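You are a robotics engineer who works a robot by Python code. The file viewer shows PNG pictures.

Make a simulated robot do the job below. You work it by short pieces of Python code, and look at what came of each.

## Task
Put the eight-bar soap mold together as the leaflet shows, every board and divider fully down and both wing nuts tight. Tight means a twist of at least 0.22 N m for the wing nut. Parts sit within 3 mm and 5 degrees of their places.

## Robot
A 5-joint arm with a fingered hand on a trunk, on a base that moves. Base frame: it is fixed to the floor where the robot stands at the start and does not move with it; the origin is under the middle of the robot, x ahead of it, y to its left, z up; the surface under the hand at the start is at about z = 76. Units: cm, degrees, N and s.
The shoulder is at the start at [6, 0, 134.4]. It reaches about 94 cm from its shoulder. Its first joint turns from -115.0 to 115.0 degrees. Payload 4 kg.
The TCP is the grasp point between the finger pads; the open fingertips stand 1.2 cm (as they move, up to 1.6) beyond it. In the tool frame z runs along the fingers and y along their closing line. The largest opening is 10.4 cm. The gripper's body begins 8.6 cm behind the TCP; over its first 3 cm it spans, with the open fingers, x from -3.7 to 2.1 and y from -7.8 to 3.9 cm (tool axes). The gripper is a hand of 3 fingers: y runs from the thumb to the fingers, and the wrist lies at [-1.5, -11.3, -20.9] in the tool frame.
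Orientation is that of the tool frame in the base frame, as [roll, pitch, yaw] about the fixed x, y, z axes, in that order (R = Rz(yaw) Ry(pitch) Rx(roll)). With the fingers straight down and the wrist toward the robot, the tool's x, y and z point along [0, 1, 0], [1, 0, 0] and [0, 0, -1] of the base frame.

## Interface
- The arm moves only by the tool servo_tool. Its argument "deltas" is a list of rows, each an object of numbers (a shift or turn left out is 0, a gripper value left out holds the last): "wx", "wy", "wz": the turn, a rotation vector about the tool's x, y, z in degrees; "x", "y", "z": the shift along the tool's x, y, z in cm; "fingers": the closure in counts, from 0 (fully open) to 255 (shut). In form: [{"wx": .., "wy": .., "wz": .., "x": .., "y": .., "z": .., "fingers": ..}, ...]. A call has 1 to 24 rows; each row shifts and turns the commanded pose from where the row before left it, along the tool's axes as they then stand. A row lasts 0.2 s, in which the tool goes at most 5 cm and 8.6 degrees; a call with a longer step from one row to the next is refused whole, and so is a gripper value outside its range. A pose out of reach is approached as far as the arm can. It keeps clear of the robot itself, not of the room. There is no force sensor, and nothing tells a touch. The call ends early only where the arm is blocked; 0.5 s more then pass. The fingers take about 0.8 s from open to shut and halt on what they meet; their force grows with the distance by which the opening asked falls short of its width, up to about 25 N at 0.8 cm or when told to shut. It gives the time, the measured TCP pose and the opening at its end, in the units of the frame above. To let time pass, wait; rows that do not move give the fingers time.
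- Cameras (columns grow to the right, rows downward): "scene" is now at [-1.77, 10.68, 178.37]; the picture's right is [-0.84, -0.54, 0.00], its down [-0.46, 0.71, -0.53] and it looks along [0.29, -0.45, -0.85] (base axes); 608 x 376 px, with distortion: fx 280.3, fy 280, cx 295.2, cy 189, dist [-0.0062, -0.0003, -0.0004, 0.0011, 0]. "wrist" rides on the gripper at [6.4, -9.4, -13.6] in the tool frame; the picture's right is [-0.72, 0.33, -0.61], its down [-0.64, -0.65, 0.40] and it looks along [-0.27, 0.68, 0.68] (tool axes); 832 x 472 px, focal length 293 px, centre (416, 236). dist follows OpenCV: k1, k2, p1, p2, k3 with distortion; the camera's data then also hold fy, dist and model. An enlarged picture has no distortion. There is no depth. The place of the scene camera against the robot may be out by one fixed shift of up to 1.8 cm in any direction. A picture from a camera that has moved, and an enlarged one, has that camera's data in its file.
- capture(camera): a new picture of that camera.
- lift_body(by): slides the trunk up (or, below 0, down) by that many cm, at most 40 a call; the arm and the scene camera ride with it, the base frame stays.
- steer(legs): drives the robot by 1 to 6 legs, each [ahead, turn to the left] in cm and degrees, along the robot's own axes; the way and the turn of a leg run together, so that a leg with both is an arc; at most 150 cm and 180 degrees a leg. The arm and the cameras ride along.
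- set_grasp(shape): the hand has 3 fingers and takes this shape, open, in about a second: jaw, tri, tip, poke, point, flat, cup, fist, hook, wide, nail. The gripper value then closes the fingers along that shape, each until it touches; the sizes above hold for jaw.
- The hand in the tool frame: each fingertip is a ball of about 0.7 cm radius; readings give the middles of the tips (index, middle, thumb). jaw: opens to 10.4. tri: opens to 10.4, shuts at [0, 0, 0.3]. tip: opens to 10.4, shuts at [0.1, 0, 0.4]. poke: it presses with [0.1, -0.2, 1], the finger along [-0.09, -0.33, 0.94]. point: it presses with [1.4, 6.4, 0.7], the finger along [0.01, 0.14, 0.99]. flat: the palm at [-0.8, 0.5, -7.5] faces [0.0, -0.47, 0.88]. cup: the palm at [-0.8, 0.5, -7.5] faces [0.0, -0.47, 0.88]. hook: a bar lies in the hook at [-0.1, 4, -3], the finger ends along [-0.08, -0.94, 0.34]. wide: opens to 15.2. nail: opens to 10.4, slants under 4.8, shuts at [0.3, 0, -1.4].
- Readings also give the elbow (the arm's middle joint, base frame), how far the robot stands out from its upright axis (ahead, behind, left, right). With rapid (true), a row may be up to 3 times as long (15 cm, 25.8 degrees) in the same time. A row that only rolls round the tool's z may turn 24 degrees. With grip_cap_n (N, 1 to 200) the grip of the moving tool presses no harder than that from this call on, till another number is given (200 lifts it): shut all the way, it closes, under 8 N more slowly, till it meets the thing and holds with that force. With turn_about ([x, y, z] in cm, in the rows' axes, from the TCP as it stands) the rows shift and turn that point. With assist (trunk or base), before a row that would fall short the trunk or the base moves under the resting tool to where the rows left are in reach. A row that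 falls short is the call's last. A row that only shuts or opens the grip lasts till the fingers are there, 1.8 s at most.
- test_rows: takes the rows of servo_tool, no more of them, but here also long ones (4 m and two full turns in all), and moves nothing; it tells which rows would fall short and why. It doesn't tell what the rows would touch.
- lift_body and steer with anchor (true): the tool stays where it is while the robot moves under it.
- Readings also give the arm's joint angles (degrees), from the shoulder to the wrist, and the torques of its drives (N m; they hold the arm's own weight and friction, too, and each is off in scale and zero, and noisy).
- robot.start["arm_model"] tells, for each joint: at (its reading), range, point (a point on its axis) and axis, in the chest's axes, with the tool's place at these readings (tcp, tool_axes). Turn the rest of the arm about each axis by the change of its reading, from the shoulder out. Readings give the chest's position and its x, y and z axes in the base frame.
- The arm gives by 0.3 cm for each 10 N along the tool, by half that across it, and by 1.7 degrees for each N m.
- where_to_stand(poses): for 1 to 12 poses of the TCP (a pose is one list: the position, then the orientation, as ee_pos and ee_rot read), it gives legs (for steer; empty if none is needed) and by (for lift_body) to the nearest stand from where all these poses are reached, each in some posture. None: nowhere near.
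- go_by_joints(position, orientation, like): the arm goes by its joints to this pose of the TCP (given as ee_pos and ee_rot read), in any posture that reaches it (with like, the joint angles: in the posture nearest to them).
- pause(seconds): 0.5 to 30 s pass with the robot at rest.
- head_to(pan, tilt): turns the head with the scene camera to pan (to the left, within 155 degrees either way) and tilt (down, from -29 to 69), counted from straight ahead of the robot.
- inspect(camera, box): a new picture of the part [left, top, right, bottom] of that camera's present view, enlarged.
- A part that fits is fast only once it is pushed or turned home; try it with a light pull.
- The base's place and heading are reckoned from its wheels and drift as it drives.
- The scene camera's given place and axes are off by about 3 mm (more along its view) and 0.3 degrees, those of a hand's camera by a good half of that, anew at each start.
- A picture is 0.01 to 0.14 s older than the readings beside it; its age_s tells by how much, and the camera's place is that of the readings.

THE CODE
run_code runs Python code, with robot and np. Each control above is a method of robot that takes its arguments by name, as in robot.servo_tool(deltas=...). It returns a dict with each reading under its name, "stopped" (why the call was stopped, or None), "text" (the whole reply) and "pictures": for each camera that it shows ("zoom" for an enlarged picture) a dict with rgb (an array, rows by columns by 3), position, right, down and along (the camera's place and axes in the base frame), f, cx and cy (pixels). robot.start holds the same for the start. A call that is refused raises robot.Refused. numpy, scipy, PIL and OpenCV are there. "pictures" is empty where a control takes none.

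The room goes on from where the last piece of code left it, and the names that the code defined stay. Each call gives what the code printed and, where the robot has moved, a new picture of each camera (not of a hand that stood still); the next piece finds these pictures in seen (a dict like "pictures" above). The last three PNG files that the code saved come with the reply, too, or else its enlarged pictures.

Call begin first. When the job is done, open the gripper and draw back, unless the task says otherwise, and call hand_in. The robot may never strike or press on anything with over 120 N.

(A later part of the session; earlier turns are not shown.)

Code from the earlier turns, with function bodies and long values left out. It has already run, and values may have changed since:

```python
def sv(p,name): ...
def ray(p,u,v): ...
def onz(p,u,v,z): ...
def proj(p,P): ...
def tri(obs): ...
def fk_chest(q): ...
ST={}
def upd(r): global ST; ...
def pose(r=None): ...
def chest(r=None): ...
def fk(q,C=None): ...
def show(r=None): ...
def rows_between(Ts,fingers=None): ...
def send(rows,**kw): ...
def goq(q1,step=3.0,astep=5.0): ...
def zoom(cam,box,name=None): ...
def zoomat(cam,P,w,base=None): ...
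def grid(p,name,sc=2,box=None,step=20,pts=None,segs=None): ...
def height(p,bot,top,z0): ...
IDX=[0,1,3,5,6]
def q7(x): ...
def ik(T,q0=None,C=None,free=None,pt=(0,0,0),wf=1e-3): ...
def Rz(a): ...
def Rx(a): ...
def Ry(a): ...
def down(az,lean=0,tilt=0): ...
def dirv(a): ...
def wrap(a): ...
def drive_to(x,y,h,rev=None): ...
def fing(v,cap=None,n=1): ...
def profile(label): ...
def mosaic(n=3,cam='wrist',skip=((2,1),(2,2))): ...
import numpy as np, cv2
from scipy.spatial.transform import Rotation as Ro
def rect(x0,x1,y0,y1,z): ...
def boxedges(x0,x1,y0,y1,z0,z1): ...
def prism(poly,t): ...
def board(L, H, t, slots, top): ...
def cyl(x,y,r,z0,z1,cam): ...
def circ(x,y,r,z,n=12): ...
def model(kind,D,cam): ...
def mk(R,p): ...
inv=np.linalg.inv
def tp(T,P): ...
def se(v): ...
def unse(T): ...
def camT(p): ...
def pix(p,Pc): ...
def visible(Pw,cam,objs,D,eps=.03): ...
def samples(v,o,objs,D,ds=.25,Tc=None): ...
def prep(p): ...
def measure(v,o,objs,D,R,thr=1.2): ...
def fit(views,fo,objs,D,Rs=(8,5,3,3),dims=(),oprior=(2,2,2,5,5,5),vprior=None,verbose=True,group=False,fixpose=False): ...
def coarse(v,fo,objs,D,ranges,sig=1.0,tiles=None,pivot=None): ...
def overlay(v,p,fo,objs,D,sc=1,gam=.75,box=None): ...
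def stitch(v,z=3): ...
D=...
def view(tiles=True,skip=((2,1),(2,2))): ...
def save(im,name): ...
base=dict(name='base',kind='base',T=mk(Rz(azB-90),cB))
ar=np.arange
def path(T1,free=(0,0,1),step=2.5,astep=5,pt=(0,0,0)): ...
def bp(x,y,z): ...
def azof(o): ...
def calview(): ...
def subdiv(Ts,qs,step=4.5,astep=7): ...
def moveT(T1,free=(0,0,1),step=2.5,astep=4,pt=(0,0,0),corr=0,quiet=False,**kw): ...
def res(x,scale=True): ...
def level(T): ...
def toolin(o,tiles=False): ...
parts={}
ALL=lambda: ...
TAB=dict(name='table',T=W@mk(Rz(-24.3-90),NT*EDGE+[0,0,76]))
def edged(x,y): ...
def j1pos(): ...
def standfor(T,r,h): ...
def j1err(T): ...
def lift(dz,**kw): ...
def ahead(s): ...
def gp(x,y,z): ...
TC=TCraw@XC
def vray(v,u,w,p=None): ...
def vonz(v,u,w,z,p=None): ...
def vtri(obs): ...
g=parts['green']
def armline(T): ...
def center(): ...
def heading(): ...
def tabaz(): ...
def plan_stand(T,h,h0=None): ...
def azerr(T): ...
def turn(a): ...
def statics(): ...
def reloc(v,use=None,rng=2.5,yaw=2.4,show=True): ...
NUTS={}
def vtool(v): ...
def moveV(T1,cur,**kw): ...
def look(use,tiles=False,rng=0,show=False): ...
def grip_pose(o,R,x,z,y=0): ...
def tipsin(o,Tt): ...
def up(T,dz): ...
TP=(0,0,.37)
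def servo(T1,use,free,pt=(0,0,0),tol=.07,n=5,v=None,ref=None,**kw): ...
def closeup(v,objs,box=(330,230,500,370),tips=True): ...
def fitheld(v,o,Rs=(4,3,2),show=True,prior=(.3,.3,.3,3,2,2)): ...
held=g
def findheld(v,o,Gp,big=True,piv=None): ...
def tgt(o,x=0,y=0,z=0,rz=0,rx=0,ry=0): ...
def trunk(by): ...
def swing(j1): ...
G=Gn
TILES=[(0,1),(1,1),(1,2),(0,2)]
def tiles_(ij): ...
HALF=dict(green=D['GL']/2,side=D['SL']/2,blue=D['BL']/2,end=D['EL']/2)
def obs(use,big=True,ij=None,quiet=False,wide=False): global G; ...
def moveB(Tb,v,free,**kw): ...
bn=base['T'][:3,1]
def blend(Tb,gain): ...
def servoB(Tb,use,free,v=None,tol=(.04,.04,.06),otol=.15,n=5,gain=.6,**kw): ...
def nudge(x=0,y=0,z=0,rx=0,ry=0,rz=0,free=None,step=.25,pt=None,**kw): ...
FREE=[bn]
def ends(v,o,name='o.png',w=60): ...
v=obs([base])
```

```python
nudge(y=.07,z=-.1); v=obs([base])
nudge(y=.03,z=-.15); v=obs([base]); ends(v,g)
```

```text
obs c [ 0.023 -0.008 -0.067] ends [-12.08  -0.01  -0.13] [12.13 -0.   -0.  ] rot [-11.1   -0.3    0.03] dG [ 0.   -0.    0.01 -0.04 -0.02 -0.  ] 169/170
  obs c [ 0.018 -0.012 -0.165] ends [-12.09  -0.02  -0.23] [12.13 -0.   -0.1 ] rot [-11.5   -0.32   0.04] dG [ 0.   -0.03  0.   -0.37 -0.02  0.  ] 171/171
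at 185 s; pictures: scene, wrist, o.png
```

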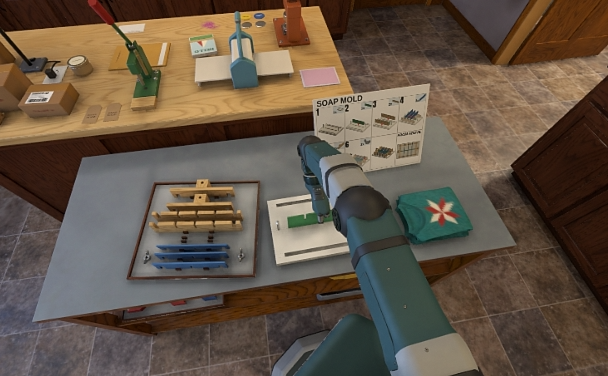

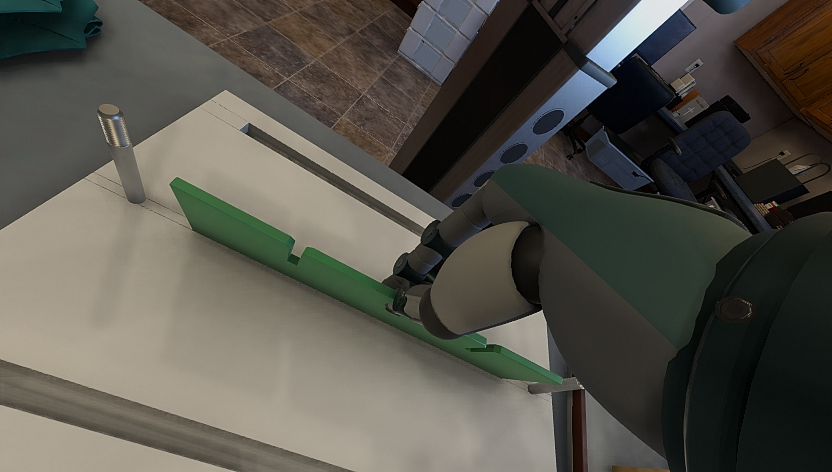

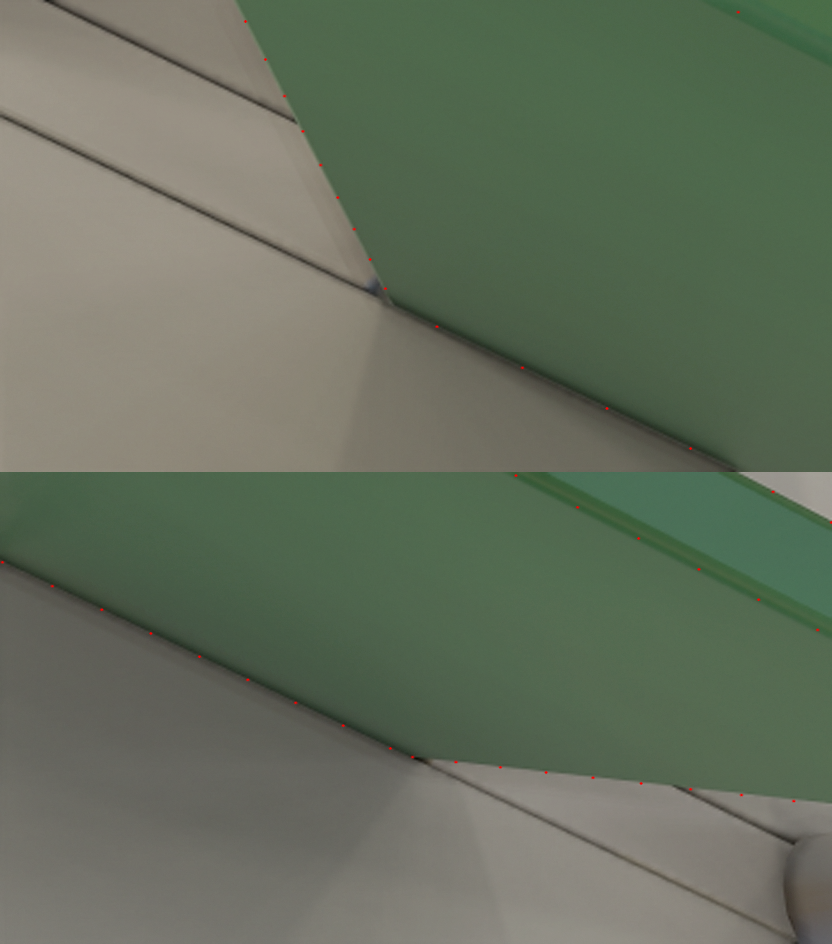

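```python
for rx,dz in [(3.5,-.15),(3.5,-.15),(3,-.2),(1.5,-.25)]:
    nudge(rx=rx,z=dz); v=obs([base])
ends(v,g)
```

```text
obs c [-0.004 -0.047 -0.415] ends [-12.11  -0.03  -0.37] [12.1  -0.06 -0.46] rot [-9.36  0.19 -0.06] dG [-0.08 -0.09  0.01 -1.15  0.2  -0.17] 170/171
  obs c [-0.016 -0.036 -0.546] ends [-12.12  -0.03  -0.55] [12.09 -0.05 -0.55] rot [-5.34  0.   -0.05] dG [ 0.02  0.03 -0.    0.3  -0.31  0.1 ] 172/172
  obs c [-0.012 -0.026 -0.719] ends [-12.12  -0.01  -0.7 ] [12.09 -0.04 -0.74] rot [-2.95  0.11 -0.06] dG [ 0.   -0.01 -0.   -0.08 -0.03  0.  ] 172/172
  obs c [-0.008 -0.029 -0.893] ends [-12.12  -0.02  -0.88] [12.1  -0.04 -0.91] rot [-0.81  0.08 -0.03] dG [ 0.    0.02  0.    0.22 -0.15 -0.01] 176/176
at 188 s; pictures: scene, wrist, o.png
```

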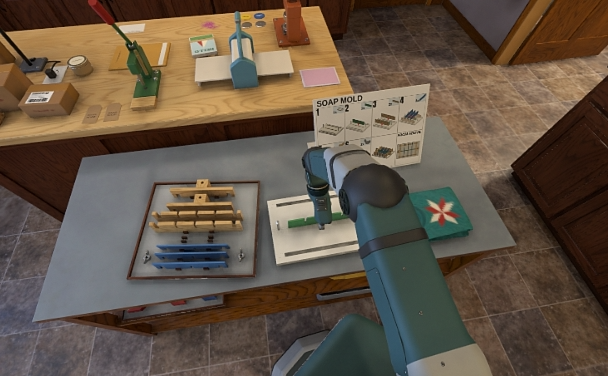

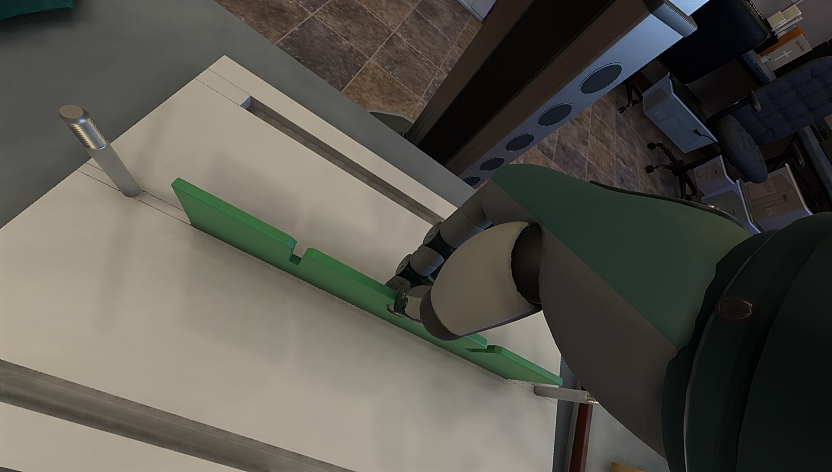

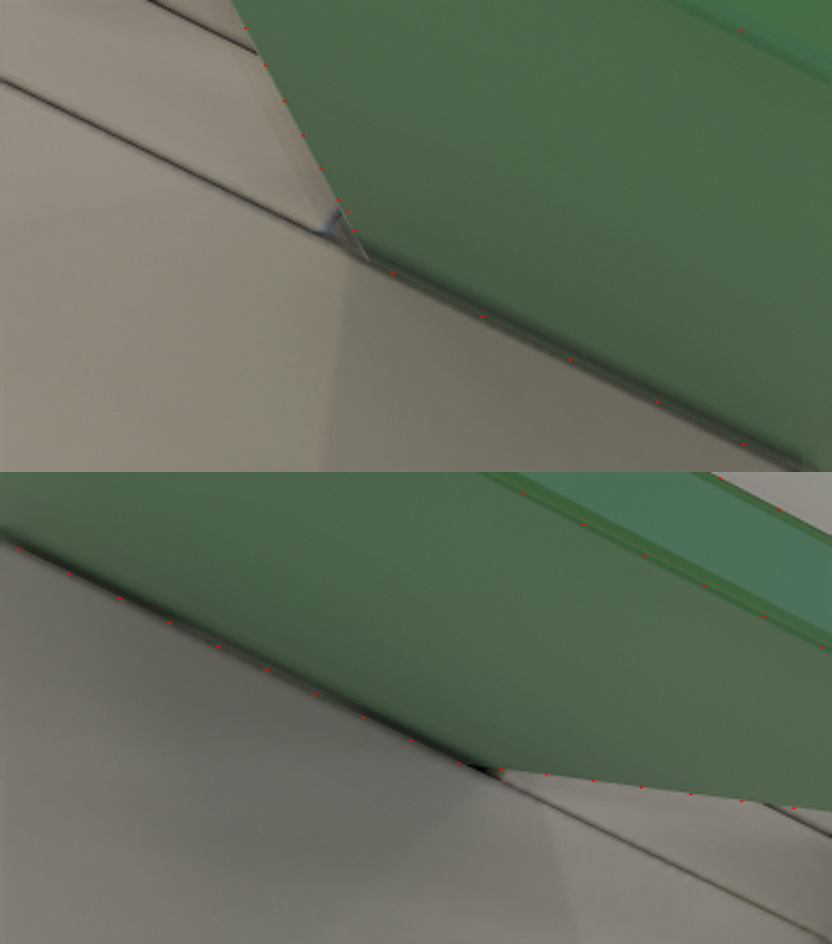

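```python
nudge(z=-.15); v=obs([base])
nudge(z=-.15); v=obs([base]); print(tipsin(g,vtool(v)))
Bref=inv(v['Tc']@inv(v['Tn']))@base['T']
fing(243); print(ST['grip_width'],ST['fingertips']); v=obs([base],wide=True); print(tipsin(g,vtool(v)))
print('base moved?',unse(inv(Bref)@inv(v['Tc']@inv(v['Tn']))@base['T']))
save(closeup(v,[g]),'o.png')
```

```text
obs c [-0.013 -0.027 -0.901] ends [-12.12  -0.02  -0.9 ] [12.09 -0.03 -0.9 ] rot [-0.78  0.02 -0.03] dG [-0.   -0.02  0.   -0.33  0.    0.05] 175/175
  obs c [ 0.002 -0.025 -0.9  ] ends [-12.11  -0.02  -0.9 ] [12.11 -0.03 -0.9 ] rot [-1.04  0.02 -0.03] dG [-0.   -0.02  0.01 -0.33 -0.04 -0.04] 176/176
[[ 0.404 -0.701  4.621]
 [-1.209 -0.781  4.559]
 [-0.218 -0.268  4.719]]
0.69 [[0.87, 0.92, 0.37], [-0.91, 1.04, 0.38], [-0.09, -0.88, 0.18]]
  coarse [ 0.   0.2 -0.6 -3.   0.   0. ] score 2.86
  obs c [ 0.2   -0.218 -1.373] ends [-11.9   -0.32  -1.64] [12.3  -0.11 -1.11] rot [-5.24 -1.27  0.5 ] dG [ 0.21 -0.09 -0.35 -4.17 -1.35  0.42] 144/157
[[ 0.532 -1.883  4.593]
 [-1.236 -1.696  4.444]
 [-0.176 -0.078  5.255]]
base moved? [-0.001  0.006 -0.126 -0.026 -0.021  0.093]
at 190 s; pictures: scene, wrist, o.png
```

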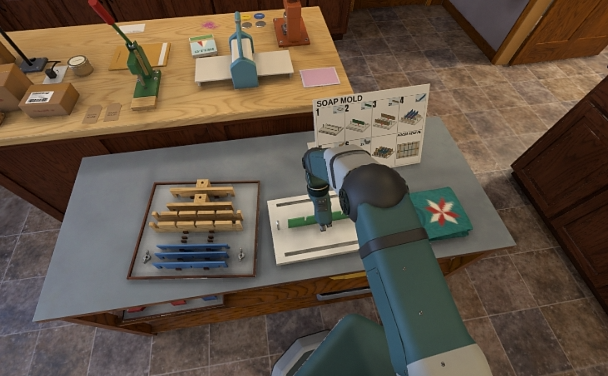

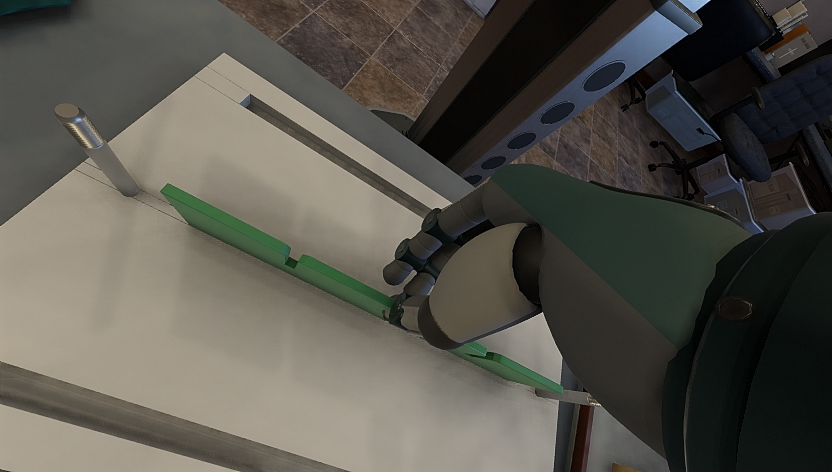

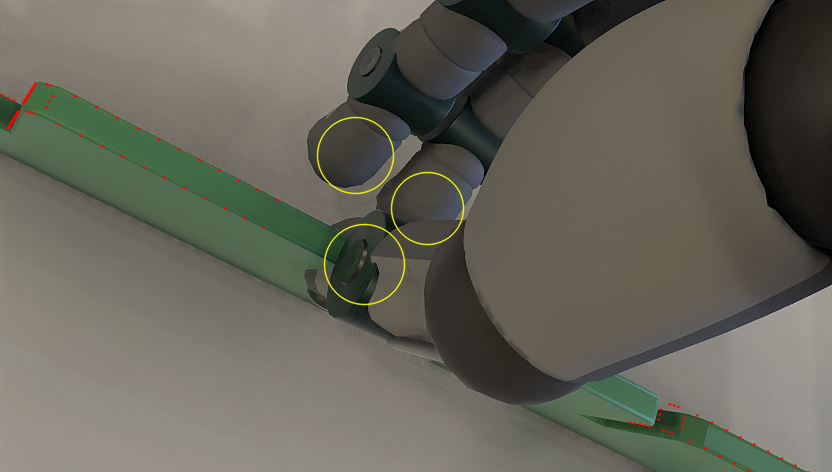

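```python
def fitplaced(v,o,T0,rng=14,prior=(.15,.1,.1,5,.3,.2),show=True):
    o['T']=T0.copy(); coarse(v,[o],ALL(),D,[ar(-.1,.11,.1),ar(-.1,.11,.1),ar(0,.61,.1),ar(-rng,rng+.1,1),0,0],sig=.8,tiles=[v['full']])
    o['prior']=prior; fit([v],[o],ALL(),D,Rs=(6,4,3),verbose=show); M=inv(base['T'])@o['T']
    print('  placed',o['name'],M[:3,3].round(3),Ro.from_matrix(M[:3,:3]).as_euler('xyz',degrees=True).round(2))
fitplaced(v,g,tgt(g,z=-.9)); G=inv(vtool(v))@g['T']; print(tipsin(g,vtool(v)))
print([ST['joint torques']])
zs=zoomat('scene',bp(0,0,4),50); save(grid(zs,None,1.5,step=0),'o2.png')
save(overlay(v,stitch(v),[base,g],ALL(),D,sc=1,box=[350,450,1800,1350]),'o.png')
```

```text
coarse [ 0.1 -0.1  0.1 -6.   0.   0. ] score 3.61
  fit green inl 158/161 med 0.48
  d green [-0.046  0.055 -0.071  0.932  0.053 -0.012] sd [0.01  0.016 0.018 0.179 0.131 0.03 ]
  placed green [ 0.054 -0.052 -0.876] [-5.07  0.05 -0.02]
[[ 0.582 -1.988  4.1  ]
 [-1.183 -1.813  3.908]
 [-0.154 -0.186  4.739]]
[[1.27, -18.49, 0.09, -4.03, 0.05, -0.7, 0.07]]
at 190 s; pictures: o2.png, o.png
```

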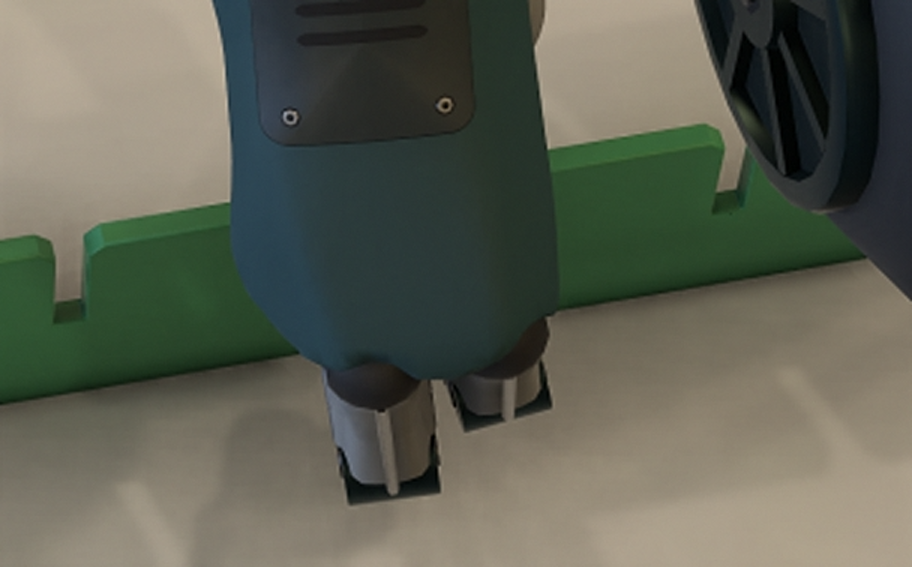

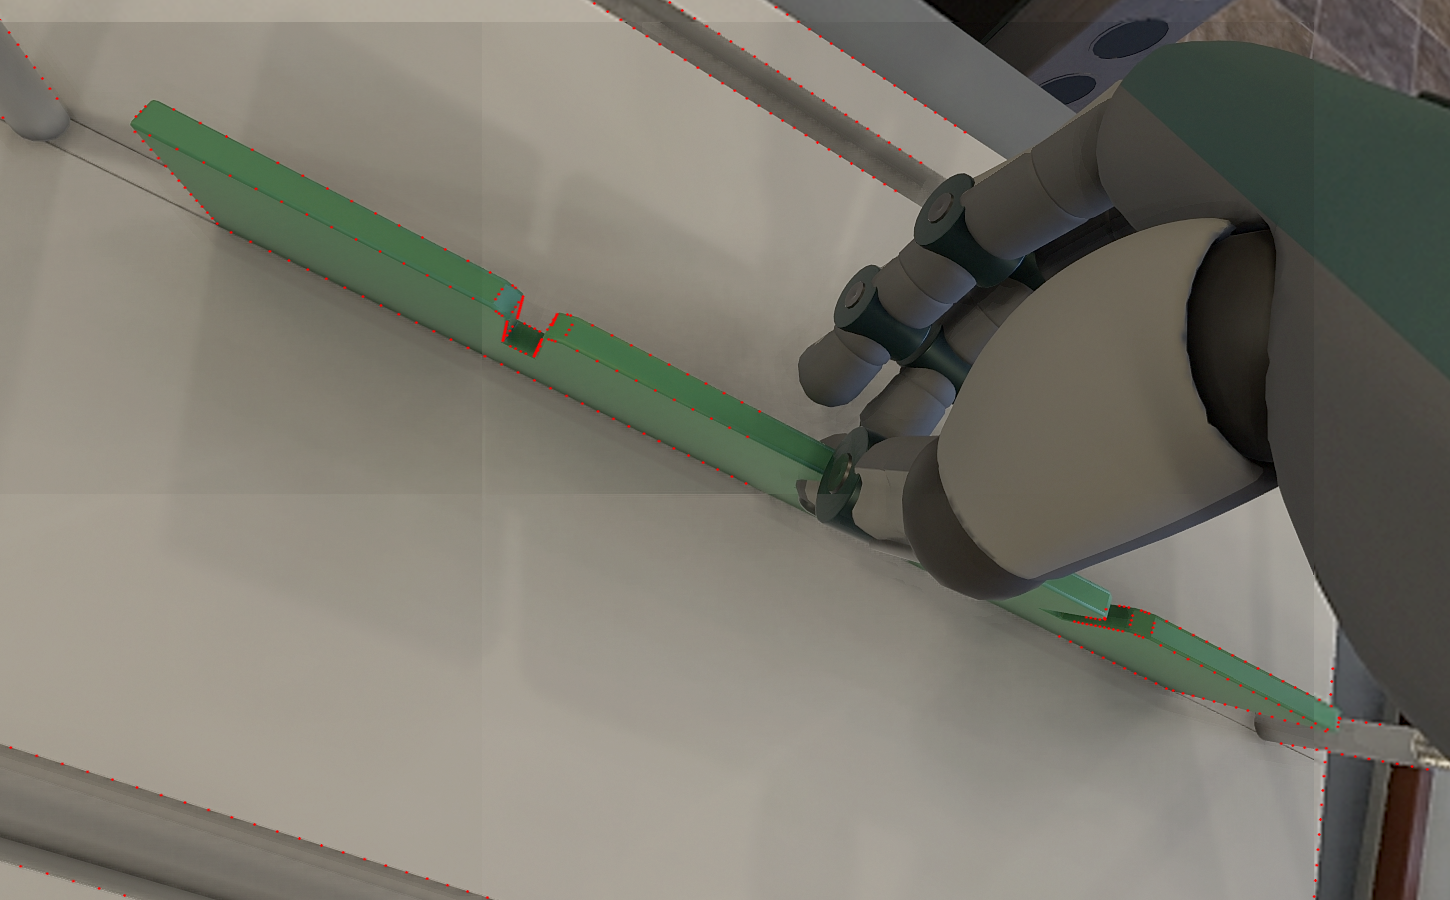

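```python
def chk(o,T0,use=None,show=False):
    v=look(use or [base],tiles=tiles_([(0,1),(1,1),(1,2)])); fitplaced(v,o,T0,show=show); print('  tips',tipsin(o,vtool(v)).round(2).tolist(),ST['grip_width'],ST['joint torques'])
    print('  base moved?',unse(inv(Bref)@inv(v['Tc']@inv(v['Tn']))@base['T']).round(2)); return v
fing(228); v=chk(g,tgt(g,z=-.9))
save(closeup(v,[g]),'o.png')
```

```text
coarse [ 0.1 -0.1  0.1 -6.   0.   0. ] score 3.80
  placed green [ 0.071 -0.054 -0.87 ] [-5.38  0.09 -0.04]
  tips [[0.54, -2.48, 3.98], [-1.29, -2.27, 3.76], [-0.13, -0.02, 4.72]] 1.2 [2.61, -20.31, 0.02, -5.51, 0.02, -1.47, 0.06]
  base moved? [-0.02  0.06  0.08 -0.07  0.04  0.12]
at 191 s; pictures: scene, wrist, o.png
```

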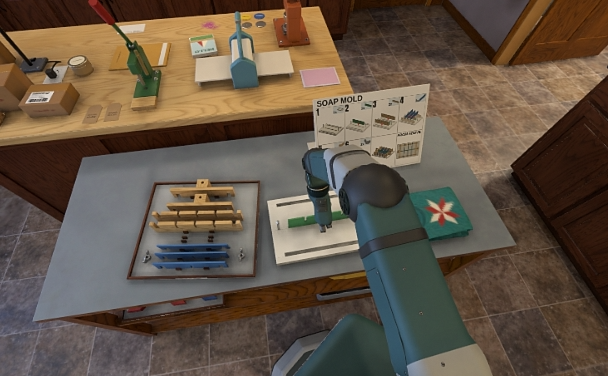

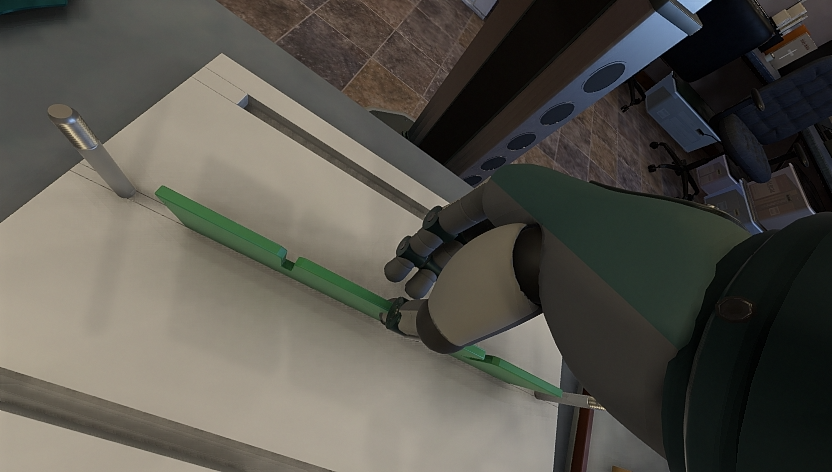

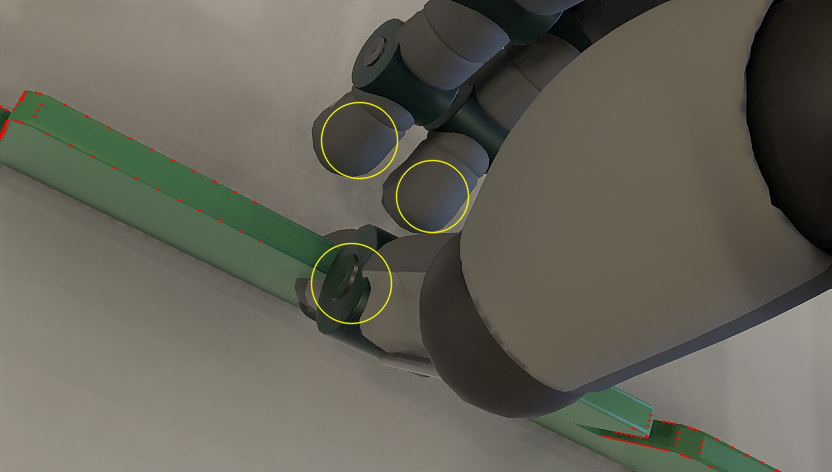

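```python
fing(212); v=chk(g,tgt(g,z=-.9))
save(closeup(v,[g]),'o.png')
```

```text
coarse [ 0.1 -0.1  0.  -6.   0.   0. ] score 3.80
  placed green [ 0.071 -0.067 -0.896] [-5.69  0.12 -0.02]
  tips [[0.47, -2.94, 3.72], [-1.4, -2.79, 3.56], [-0.2, 0.02, 4.75]] 1.85 [3.78, -22.96, 0.15, -7.86, 0.04, -2.15, 0.09]
  base moved? [-0.17  0.07 -0.05  0.04  0.09 -0.03]
at 192 s; pictures: scene, wrist, o.png
```

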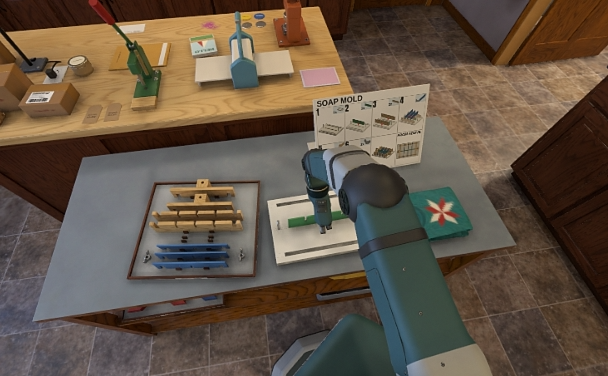

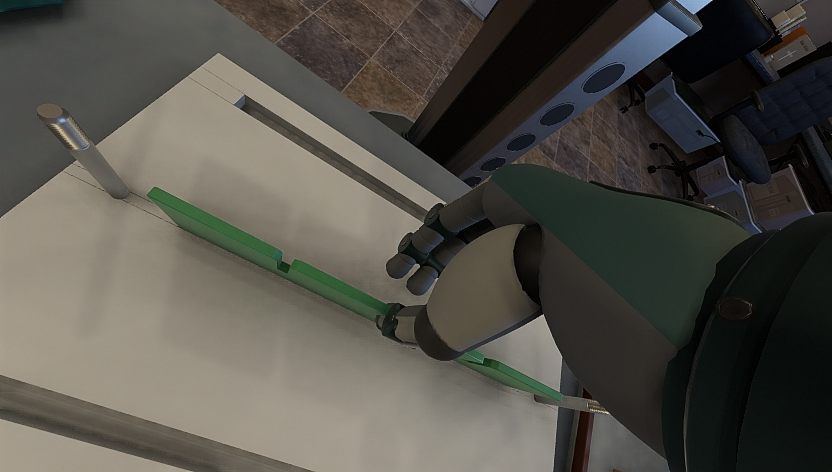

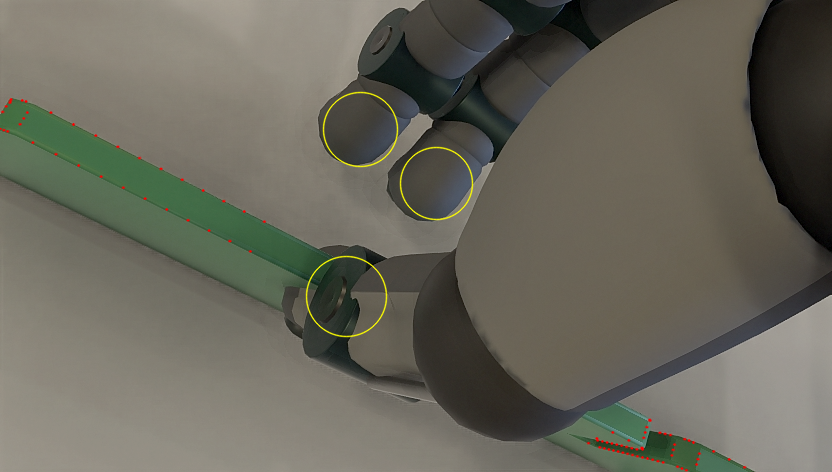

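```python
nudge(x=-.2,pt=TP); v=chk(g,tgt(g,z=-.9))
nudge(z=-.4,pt=TP,step=.1); v=chk(g,tgt(g,z=-.9))
save(closeup(v,[g]),'o.png')
```

```text
coarse [ 0.1 -0.1  0.  -6.   0.   0. ] score 3.76
  placed green [ 0.071 -0.059 -0.883] [-5.57  0.05 -0.01]
  tips [[0.32, -3.05, 3.72], [-1.55, -2.89, 3.56], [-0.17, 0.11, 4.78]] 1.78 [2.4, -22.41, -0.34, -8.24, 0.03, -2.02, 0.09]
  base moved? [-0.12  0.12  0.08 -0.02  0.09  0.05]
  coarse [0.1 0.  0.  3.  0.  0. ] score 3.68
  placed green [ 0.051  0.034 -0.895] [ 3.36  0.08 -0.03]
  tips [[0.4, -2.15, 3.58], [-1.47, -2.02, 3.4], [0.03, 1.56, 4.05]] 1.79 [-0.9, -20.52, 0.25, -4.16, 0.05, 0.45, 0.06]
  base moved? [ 0.    0.14  0.01 -0.05  0.02  0.08]
at 194 s; pictures: scene, wrist, o.png
```

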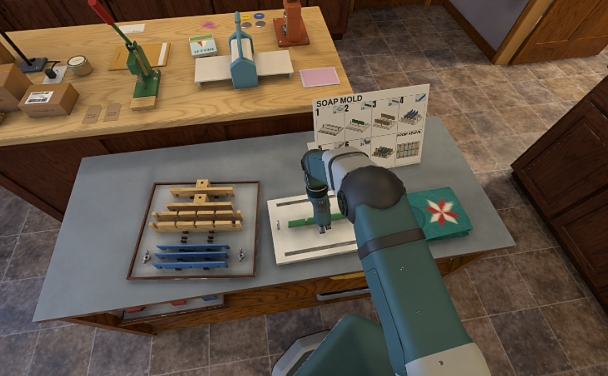

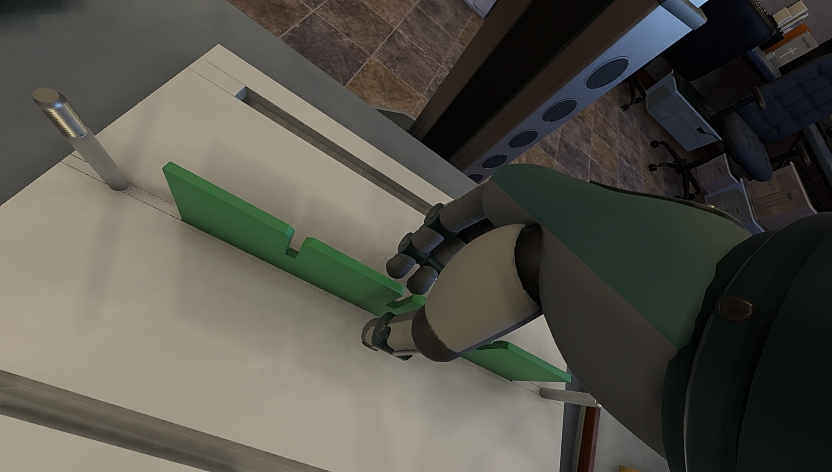

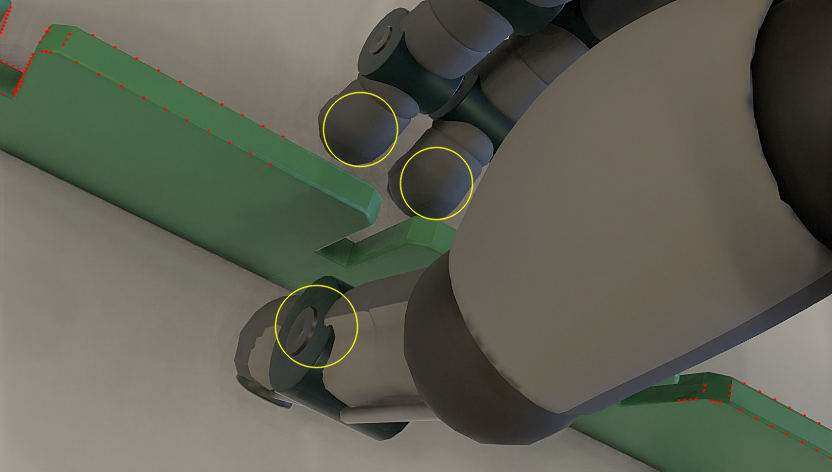

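```python
held=None
nudge(y=.2,pt=TP)
nudge(z=3,pt=TP,step=.6); nudge(z=7,pt=TP,step=1.5)
v=chk(g,tgt(g,z=-.9),show=True)
save(overlay(v,stitch(v),[base,g],ALL(),D,sc=.8,box=[0,450,1800,1416]),'o.png')
```

```text
coarse [0. 0. 0. 3. 0. 0.] score 3.05
  fit green inl 157/161 med 0.15
  d green [ 0.042  0.04   0.008  0.403 -0.018 -0.008] sd [0.014 0.026 0.035 0.315 0.164 0.052]
  placed green [ 0.042  0.04  -0.89 ] [ 3.4  -0.02 -0.01]
  tips [[0.37, -1.22, 13.66], [-1.5, -1.08, 13.48], [-0.1, 2.16, 14.23]] 1.82 [-0.62, -19.16, -0.12, -4.26, 0.05, 0.54, 0.12]
  base moved? [ 0.06  0.25  0.09 -0.05  0.06  0.15]
at 197 s; pictures: scene, wrist, o.png
```

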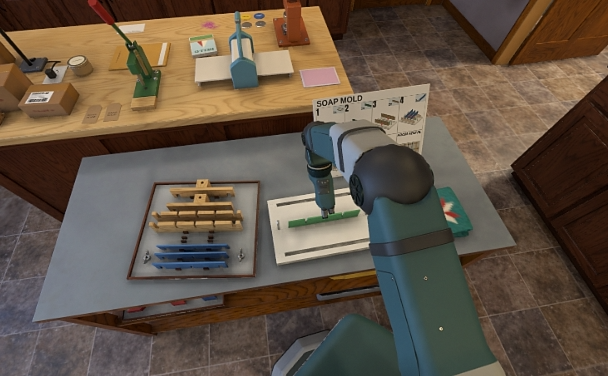

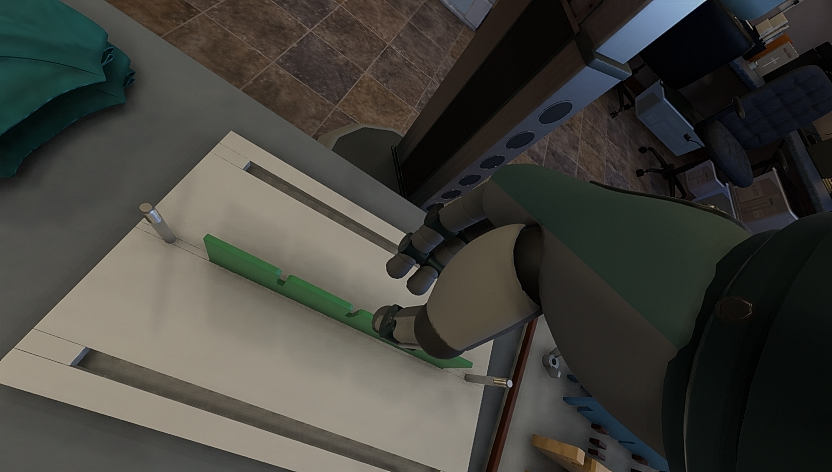

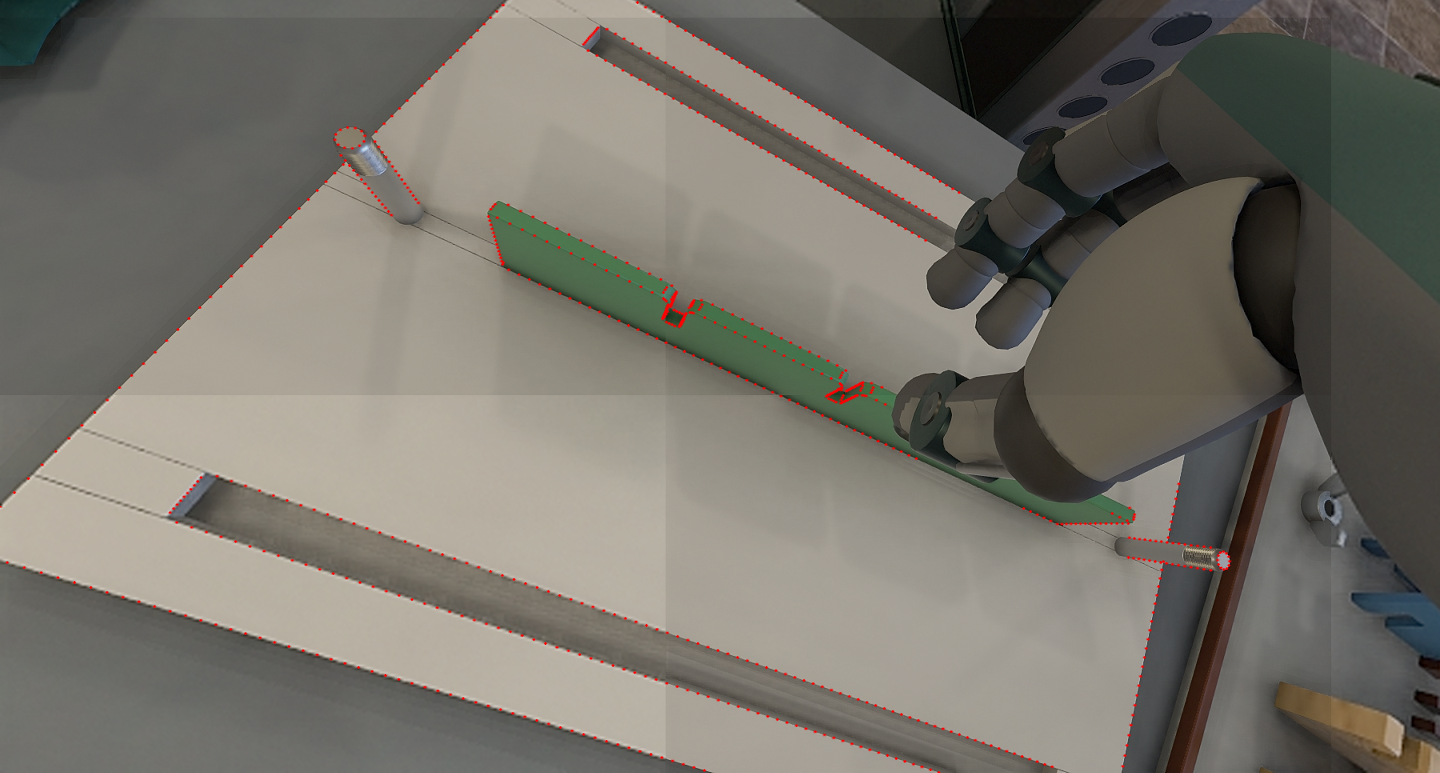

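```python
def sync(v):
    """shift the stored world so that it agrees with the readings of view v"""
    Wc=v['Tn']@inv(v['Tc']); c=base['T'][:3,3]; Tb=level(Wc@base['T']); Wc=Tb@inv(base['T'])
    for o in statics()+[TAB]+list(NUTS.values()): o['T']=Wc@o['T']
sync(v)
nudge(z=8,pt=TP,step=2.5)
q=np.array(ST['joint angles']); q1=np.array([q[0],32,0,125,0,-14,0])
for s in np.linspace(0,1,7):
    F=fk(q+(q1-q)*s); print(tp(inv(TAB['T']),[F[:3,3],tp(F,TC[:3,3])[0],tp(F,[-1.5,-11.3,-20.9])[0]]).round(1).ravel())
```

```text
[-0.4 13.7 23.3  5.3 19.3 38.9 -3.2 20.8 45.9]
[ 0.8 13.8 21.8  5.2 13.8 38.7 -3.  18.  44.9]
[ 1.2 13.2 20.6  3.3  8.4 37.4 -2.8 14.9 44. ]
[ 0.8 12.2 19.7  0.   4.2 35.3 -2.5 11.5 43.2]
[-0.4 11.4 19.1 -3.9  1.8 33.4 -2.3  7.8 42.6]
[-2.1 10.9 19.4 -7.4  1.  32.9 -2.   3.8 42.1]
[-3.9 10.8 20.8 -9.7  1.  34.3 -1.6 -0.4 41.8]
at 198 s; pictures: scene, wrist
```

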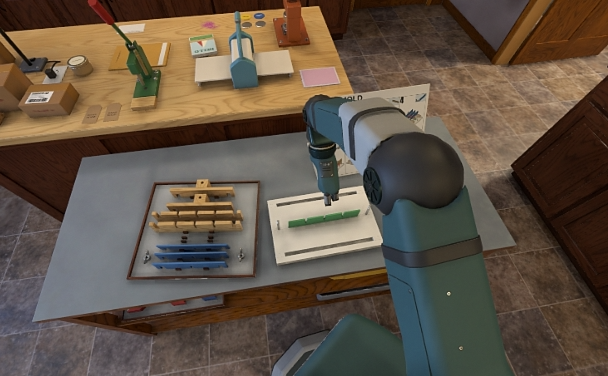

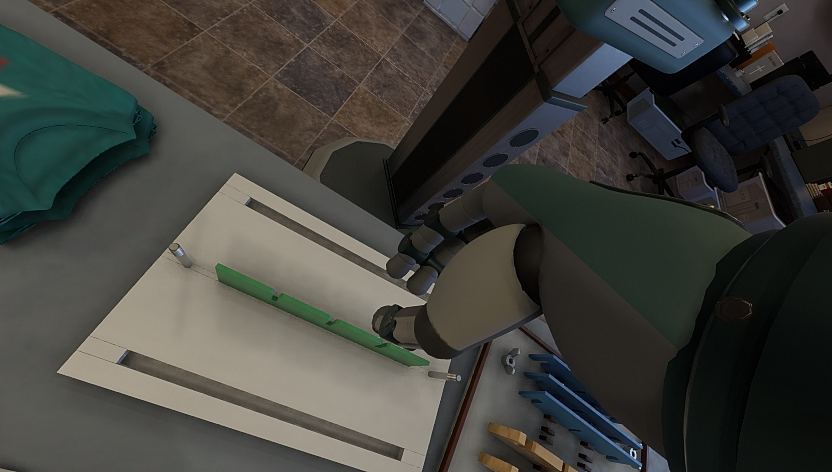

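```python
goq(q1)
s2=parts['side2']
def Tside(o): return grip_pose(o,down(azof(o)),2.3,D['SH']-1.05)
def goto(Tf,h,hover,use,q0=None,pre=None):
    """drive (parallel to the table) to the stand of pose Tf(), swing over it and relocalize"""
    par=tabaz()-90
    if abs(wrap(par-heading()))>2.5: turn(wrap(par-heading()))
    if h is None: h=heading()
    s_,r_,ed=plan_stand(Tf(),h); print('  plan',round(s_,1),round(r_,1),round(ed,1)); ahead(s_)
    if abs(wrap(h-heading()))>2.5: turn(wrap(h-heading()))
    qq,e,eo=ik(up(Tf(),hover),q0=q0,free=[0,0,1]); print('  q',qq[IDX].round(1),round(e,3),eo.round(1))
    assert e<.05
    swing(qq[0]); goq(qq,step=2)
    return locate(use,Tf)
def locate(use,Tf=None,rng=3):
    global G
    v=view(skip=((2,1),(2,2),(2,0)))
    if held is not None:
        held['T']=vtool(v)@G; Gn=fitheld(v,held); print('  dG',unse(inv(G)@Gn).round(2)); G=Gn
    reloc(v,use,rng=rng,yaw=3 if rng>1 else 1.2)
    if held is not None: held['T']=vtool(v)@G
    if Tf: print('  azerr',np.round(azerr(Tf()),2),'edge',round(edged(*center()[:2]),1))
    return v
use=[parts[k] for k in ['side2','side1','end1','end2','blue2','blue3']]
v=goto(lambda:Tside(s2),None,10,use)
upd(robot.head_to(pan=80,tilt=60))
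save(overlay(v,stitch(v),ALL(),ALL(),D,sc=.7,box=[0,0,1800,1416]),'o.png')
```

```text
turned -35.52 [-28.79, -56.18, -113.8] None
  plan -49.8 53.2 41.4
  drove -49.82 [-9.3, -11.36, -113.1] None
  q [-83.   54.1  90.2  -1.3  -0.1] 0.0 [ 0.  -0.   1.1]
  coarse [ 1.25  0.    0.    0.    0.   -0.6 ] score 2.67
  coarse [ 0.   0.1 -0.1  0.   0.   0.4] score 3.61
  fit side2 inl 417/448 med 0.36
  fit side1 inl 398/445 med 0.35
  fit end1 inl 205/231 med 0.35
  fit end2 inl 140/153 med 0.43
  fit blue2 inl 12/15 med 0.35
  d side2 [-0.02  -0.013  0.006 -0.195 -0.144 -0.163] sd [0.004 0.004 0.008 0.04  0.048 0.015]
  reloc shift [ 1.23  0.09 -0.09 -0.   -0.   -0.36]
  azerr [ 0.16  0.14 53.43] edge 41.7
at 218 s; pictures: scene, wrist, o.png
```

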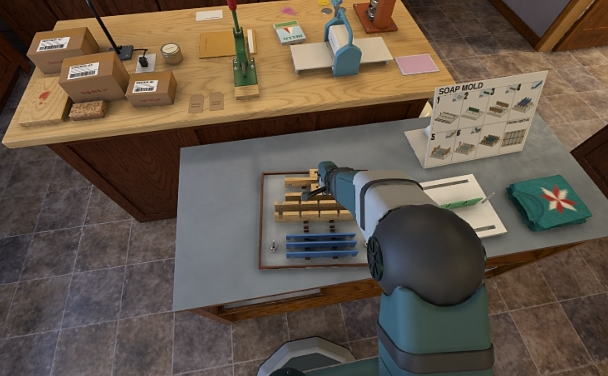

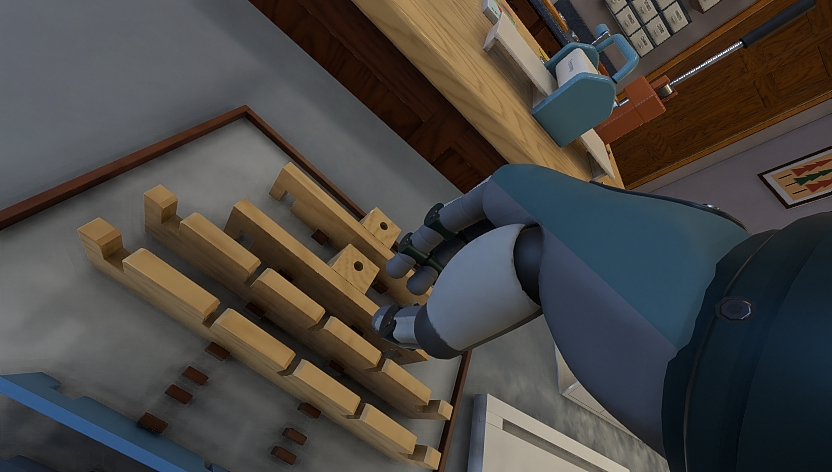

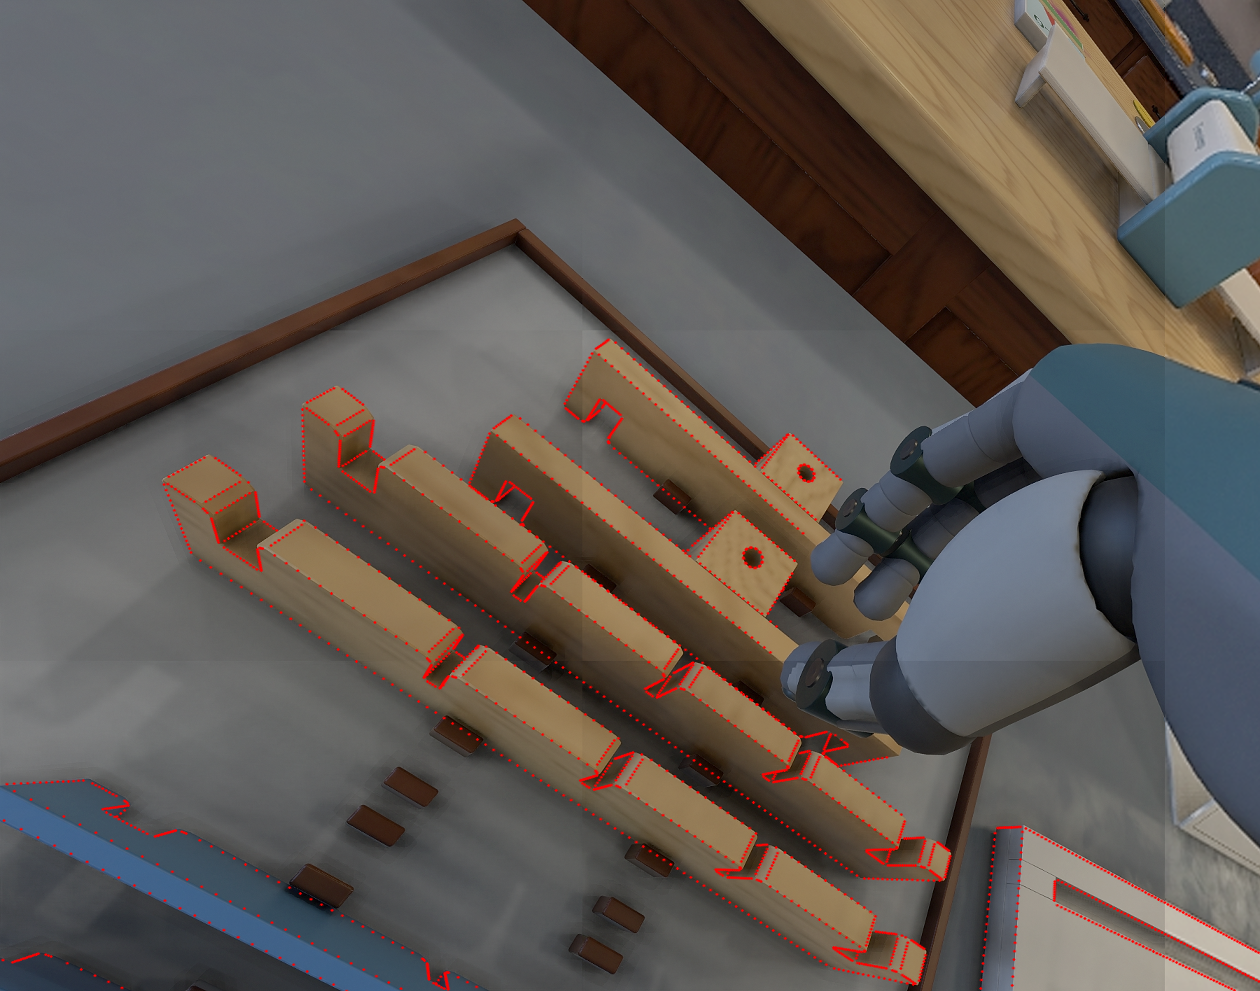

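```python
def servo(T1,use,free,pt=(0,0,0),tol=.07,n=5,v=None,ref=None,gain=.65,**kw):
    for i in range(n+1):
        if v is None or i>0: v=look(use)
        cur=vtool(v); Rr=(ref or use[0])['T'][:3,:3]
        e=Rr.T@(tp(cur,pt)[0]-tp(T1,pt)[0]); eo=Rr.T@Ro.from_matrix(cur[:3,:3]@T1[:3,:3].T).as_rotvec(degrees=True)
        print('  servo',e.round(2),eo.round(2))
        if np.abs(e).max()<tol or i==n: return v
        T2=T1.copy(); T2[:3,3]+=Rr@((1-gain)*np.clip(e,-.2,.2))
        moveV(T2,cur,free=free,pt=pt,quiet=True,**kw)
def descend(o,Tg,use,v,hs=(2.2,1.0,0)):
    n_=o['T'][:3,1]
    for h_ in hs: v=servo(up(Tg,h_),use,n_,TP,v=v,n=3,tol=.12,step=2 if h_==hs[0] else .5,ref=o)
    print('  tips',tipsin(o,vtool(v)).round(2).tolist()); return v
use=[parts[k] for k in ['side2','side1','end1','end2']]
v=descend(s2,Tside(s2),use,v)
def grab(o,use,cap,val=255):
    global G,held
    T0=o['T'].copy(); fing(val,cap=cap); fing(val); print('  w',ST['grip_width'],ST['fingertips'])
    v=look(use,tiles=tiles_(TILES)); G=fitheld(v,o); held=o; print('  moved',unse(inv(T0)@o['T']).round(2),'tips',tipsin(o,vtool(v)).round(2).tolist()); return v
v=grab(s2,use[1:],12)
save(closeup(v,[s2]),'o.png')
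```

```text
servo [-1.2  -0.01  7.96] [ 0.03 -0.17  1.69]
  servo [-0.19  0.01 -0.16] [-0.17  0.18  0.24]
  servo [-0.07  0.02 -0.04] [-0.16  0.37 -0.13]
  servo [-0.07  0.02  1.16] [-0.16  0.37 -0.13]
  servo [-0.05  0.07  0.21] [ 0.37  0.34 -0.13]
  servo [ 0.02 -0.03 -0.03] [-0.19  0.33 -0.16]
  servo [ 0.02 -0.03  0.97] [-0.19  0.33 -0.16]
  servo [-0.04  0.03  0.13] [-0.11  0.34 -0.14]
  servo [ 0.07 -0.04  0.02] [ 0.33 -0.14  0.44]
  tips [[1.37, 1.44, 4.9], [3.25, 1.59, 4.94], [2.3, -1.88, 5.03]]
  w 0.81 [[0.79, 0.85, 0.44], [-0.89, 1.0, 0.25], [0.03, -1.28, 0.17]]
  fit side2 inl 184/202 med 0.30
  d side2 [ 0.008 -0.021  0.001 -0.163  0.031  0.04 ] sd [0.008 0.024 0.021 0.214 0.107 0.072]
  moved [ 0.02 -0.07  0.06  0.93  0.07  0.03] tips [[1.53, 1.0, 4.73], [3.21, 1.17, 4.92], [2.3, -1.12, 5.03]]
at 224 s; pictures: scene, wrist, o.png
```

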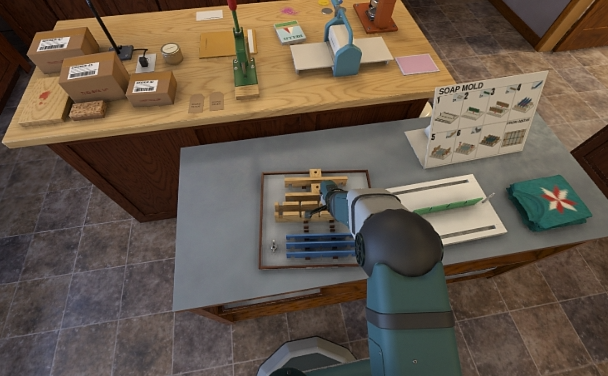

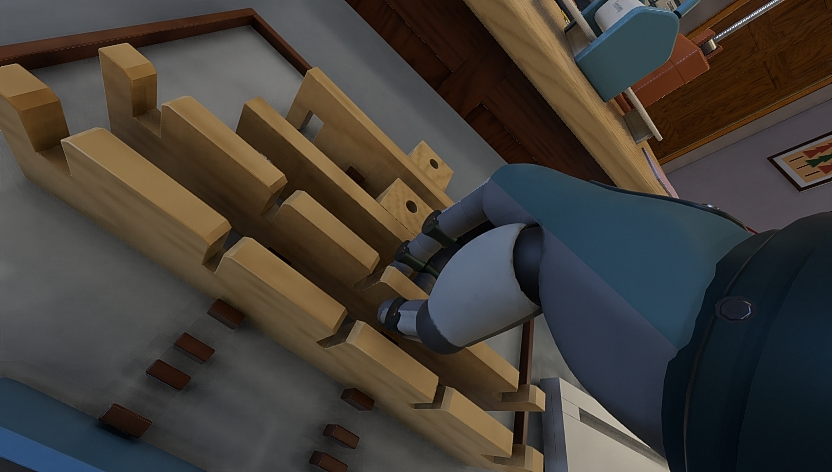

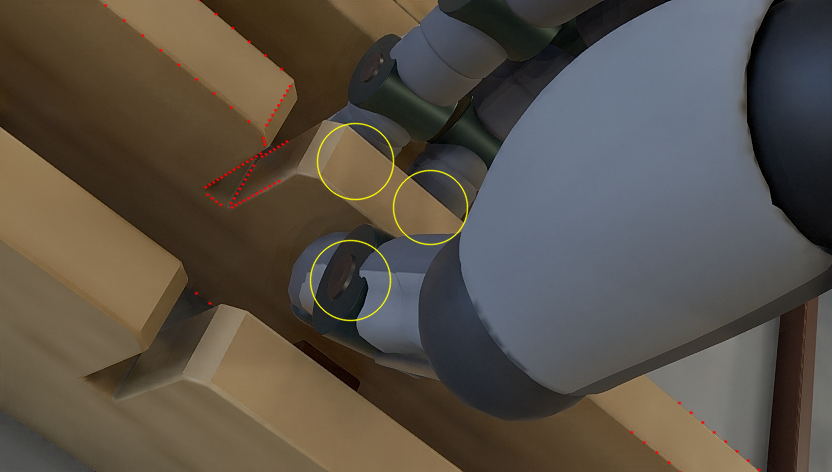

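```python
def track(use,big=False,wide=False):
    global G
    v=look(use,tiles=tiles_(TILES) if big else False); o=held; o['T']=vtool(v)@G
    if wide:
        piv=mk(o['T'][:3,:3],tp(vtool(v),TP)[0])
        coarse(v,[o],ALL(),D,[0,ar(-.2,.21,.2),ar(-.2,.21,.2),ar(-10,10.1,2),ar(-6,6.1,1),ar(-6,6.1,1)],sig=1.2,pivot=piv)
    Gn=fitheld(v,o); print('  dG',unse(inv(G)@Gn).round(2),'tips',tipsin(o,vtool(v)).round(2).tolist()); G=Gn; return v
n_=s2['T'][:3,1]
lift(1.6,free=n_,pt=TP,step=.4); v=track(use[1:],wide=True)
upd(robot.pause(seconds=3)); v=track(use[1:],big=True)
save(overlay(v,stitch(v),[s2],ALL(),D,sc=.7,box=[0,0,1800,1416]),'o.png')
```

```text
move err [-0.18 -0.05  0.12] ori [-0.09  0.05 -0.  ] q [-81.7  65.5  84.6  -7.3  -0.4]
  coarse [ 0.  0.  0.  0. -4.  0.] score 2.68
  fit side2 inl 337/346 med 0.18
  d side2 [ 0.035 -0.01  -0.014 -0.38  -0.603 -0.535] sd [0.012 0.021 0.018 0.246 0.109 0.067]
  dG [ 0.38 -0.01 -0.16 -0.36 -4.6  -0.55] tips [[1.51, 1.17, 4.83], [3.22, 1.17, 4.85], [2.35, -1.12, 5.01]]
  fit side2 inl 228/240 med 0.26
  d side2 [ 0.004 -0.004  0.002  0.034  0.03   0.022] sd [0.007 0.011 0.018 0.099 0.098 0.053]
  dG [-0.11  0.09 -0.02  1.78  1.    1.49] tips [[1.49, 1.05, 4.77], [3.26, 1.17, 4.76], [2.36, -1.15, 5.0]]
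at 228 s; pictures: scene, wrist, o.png
```

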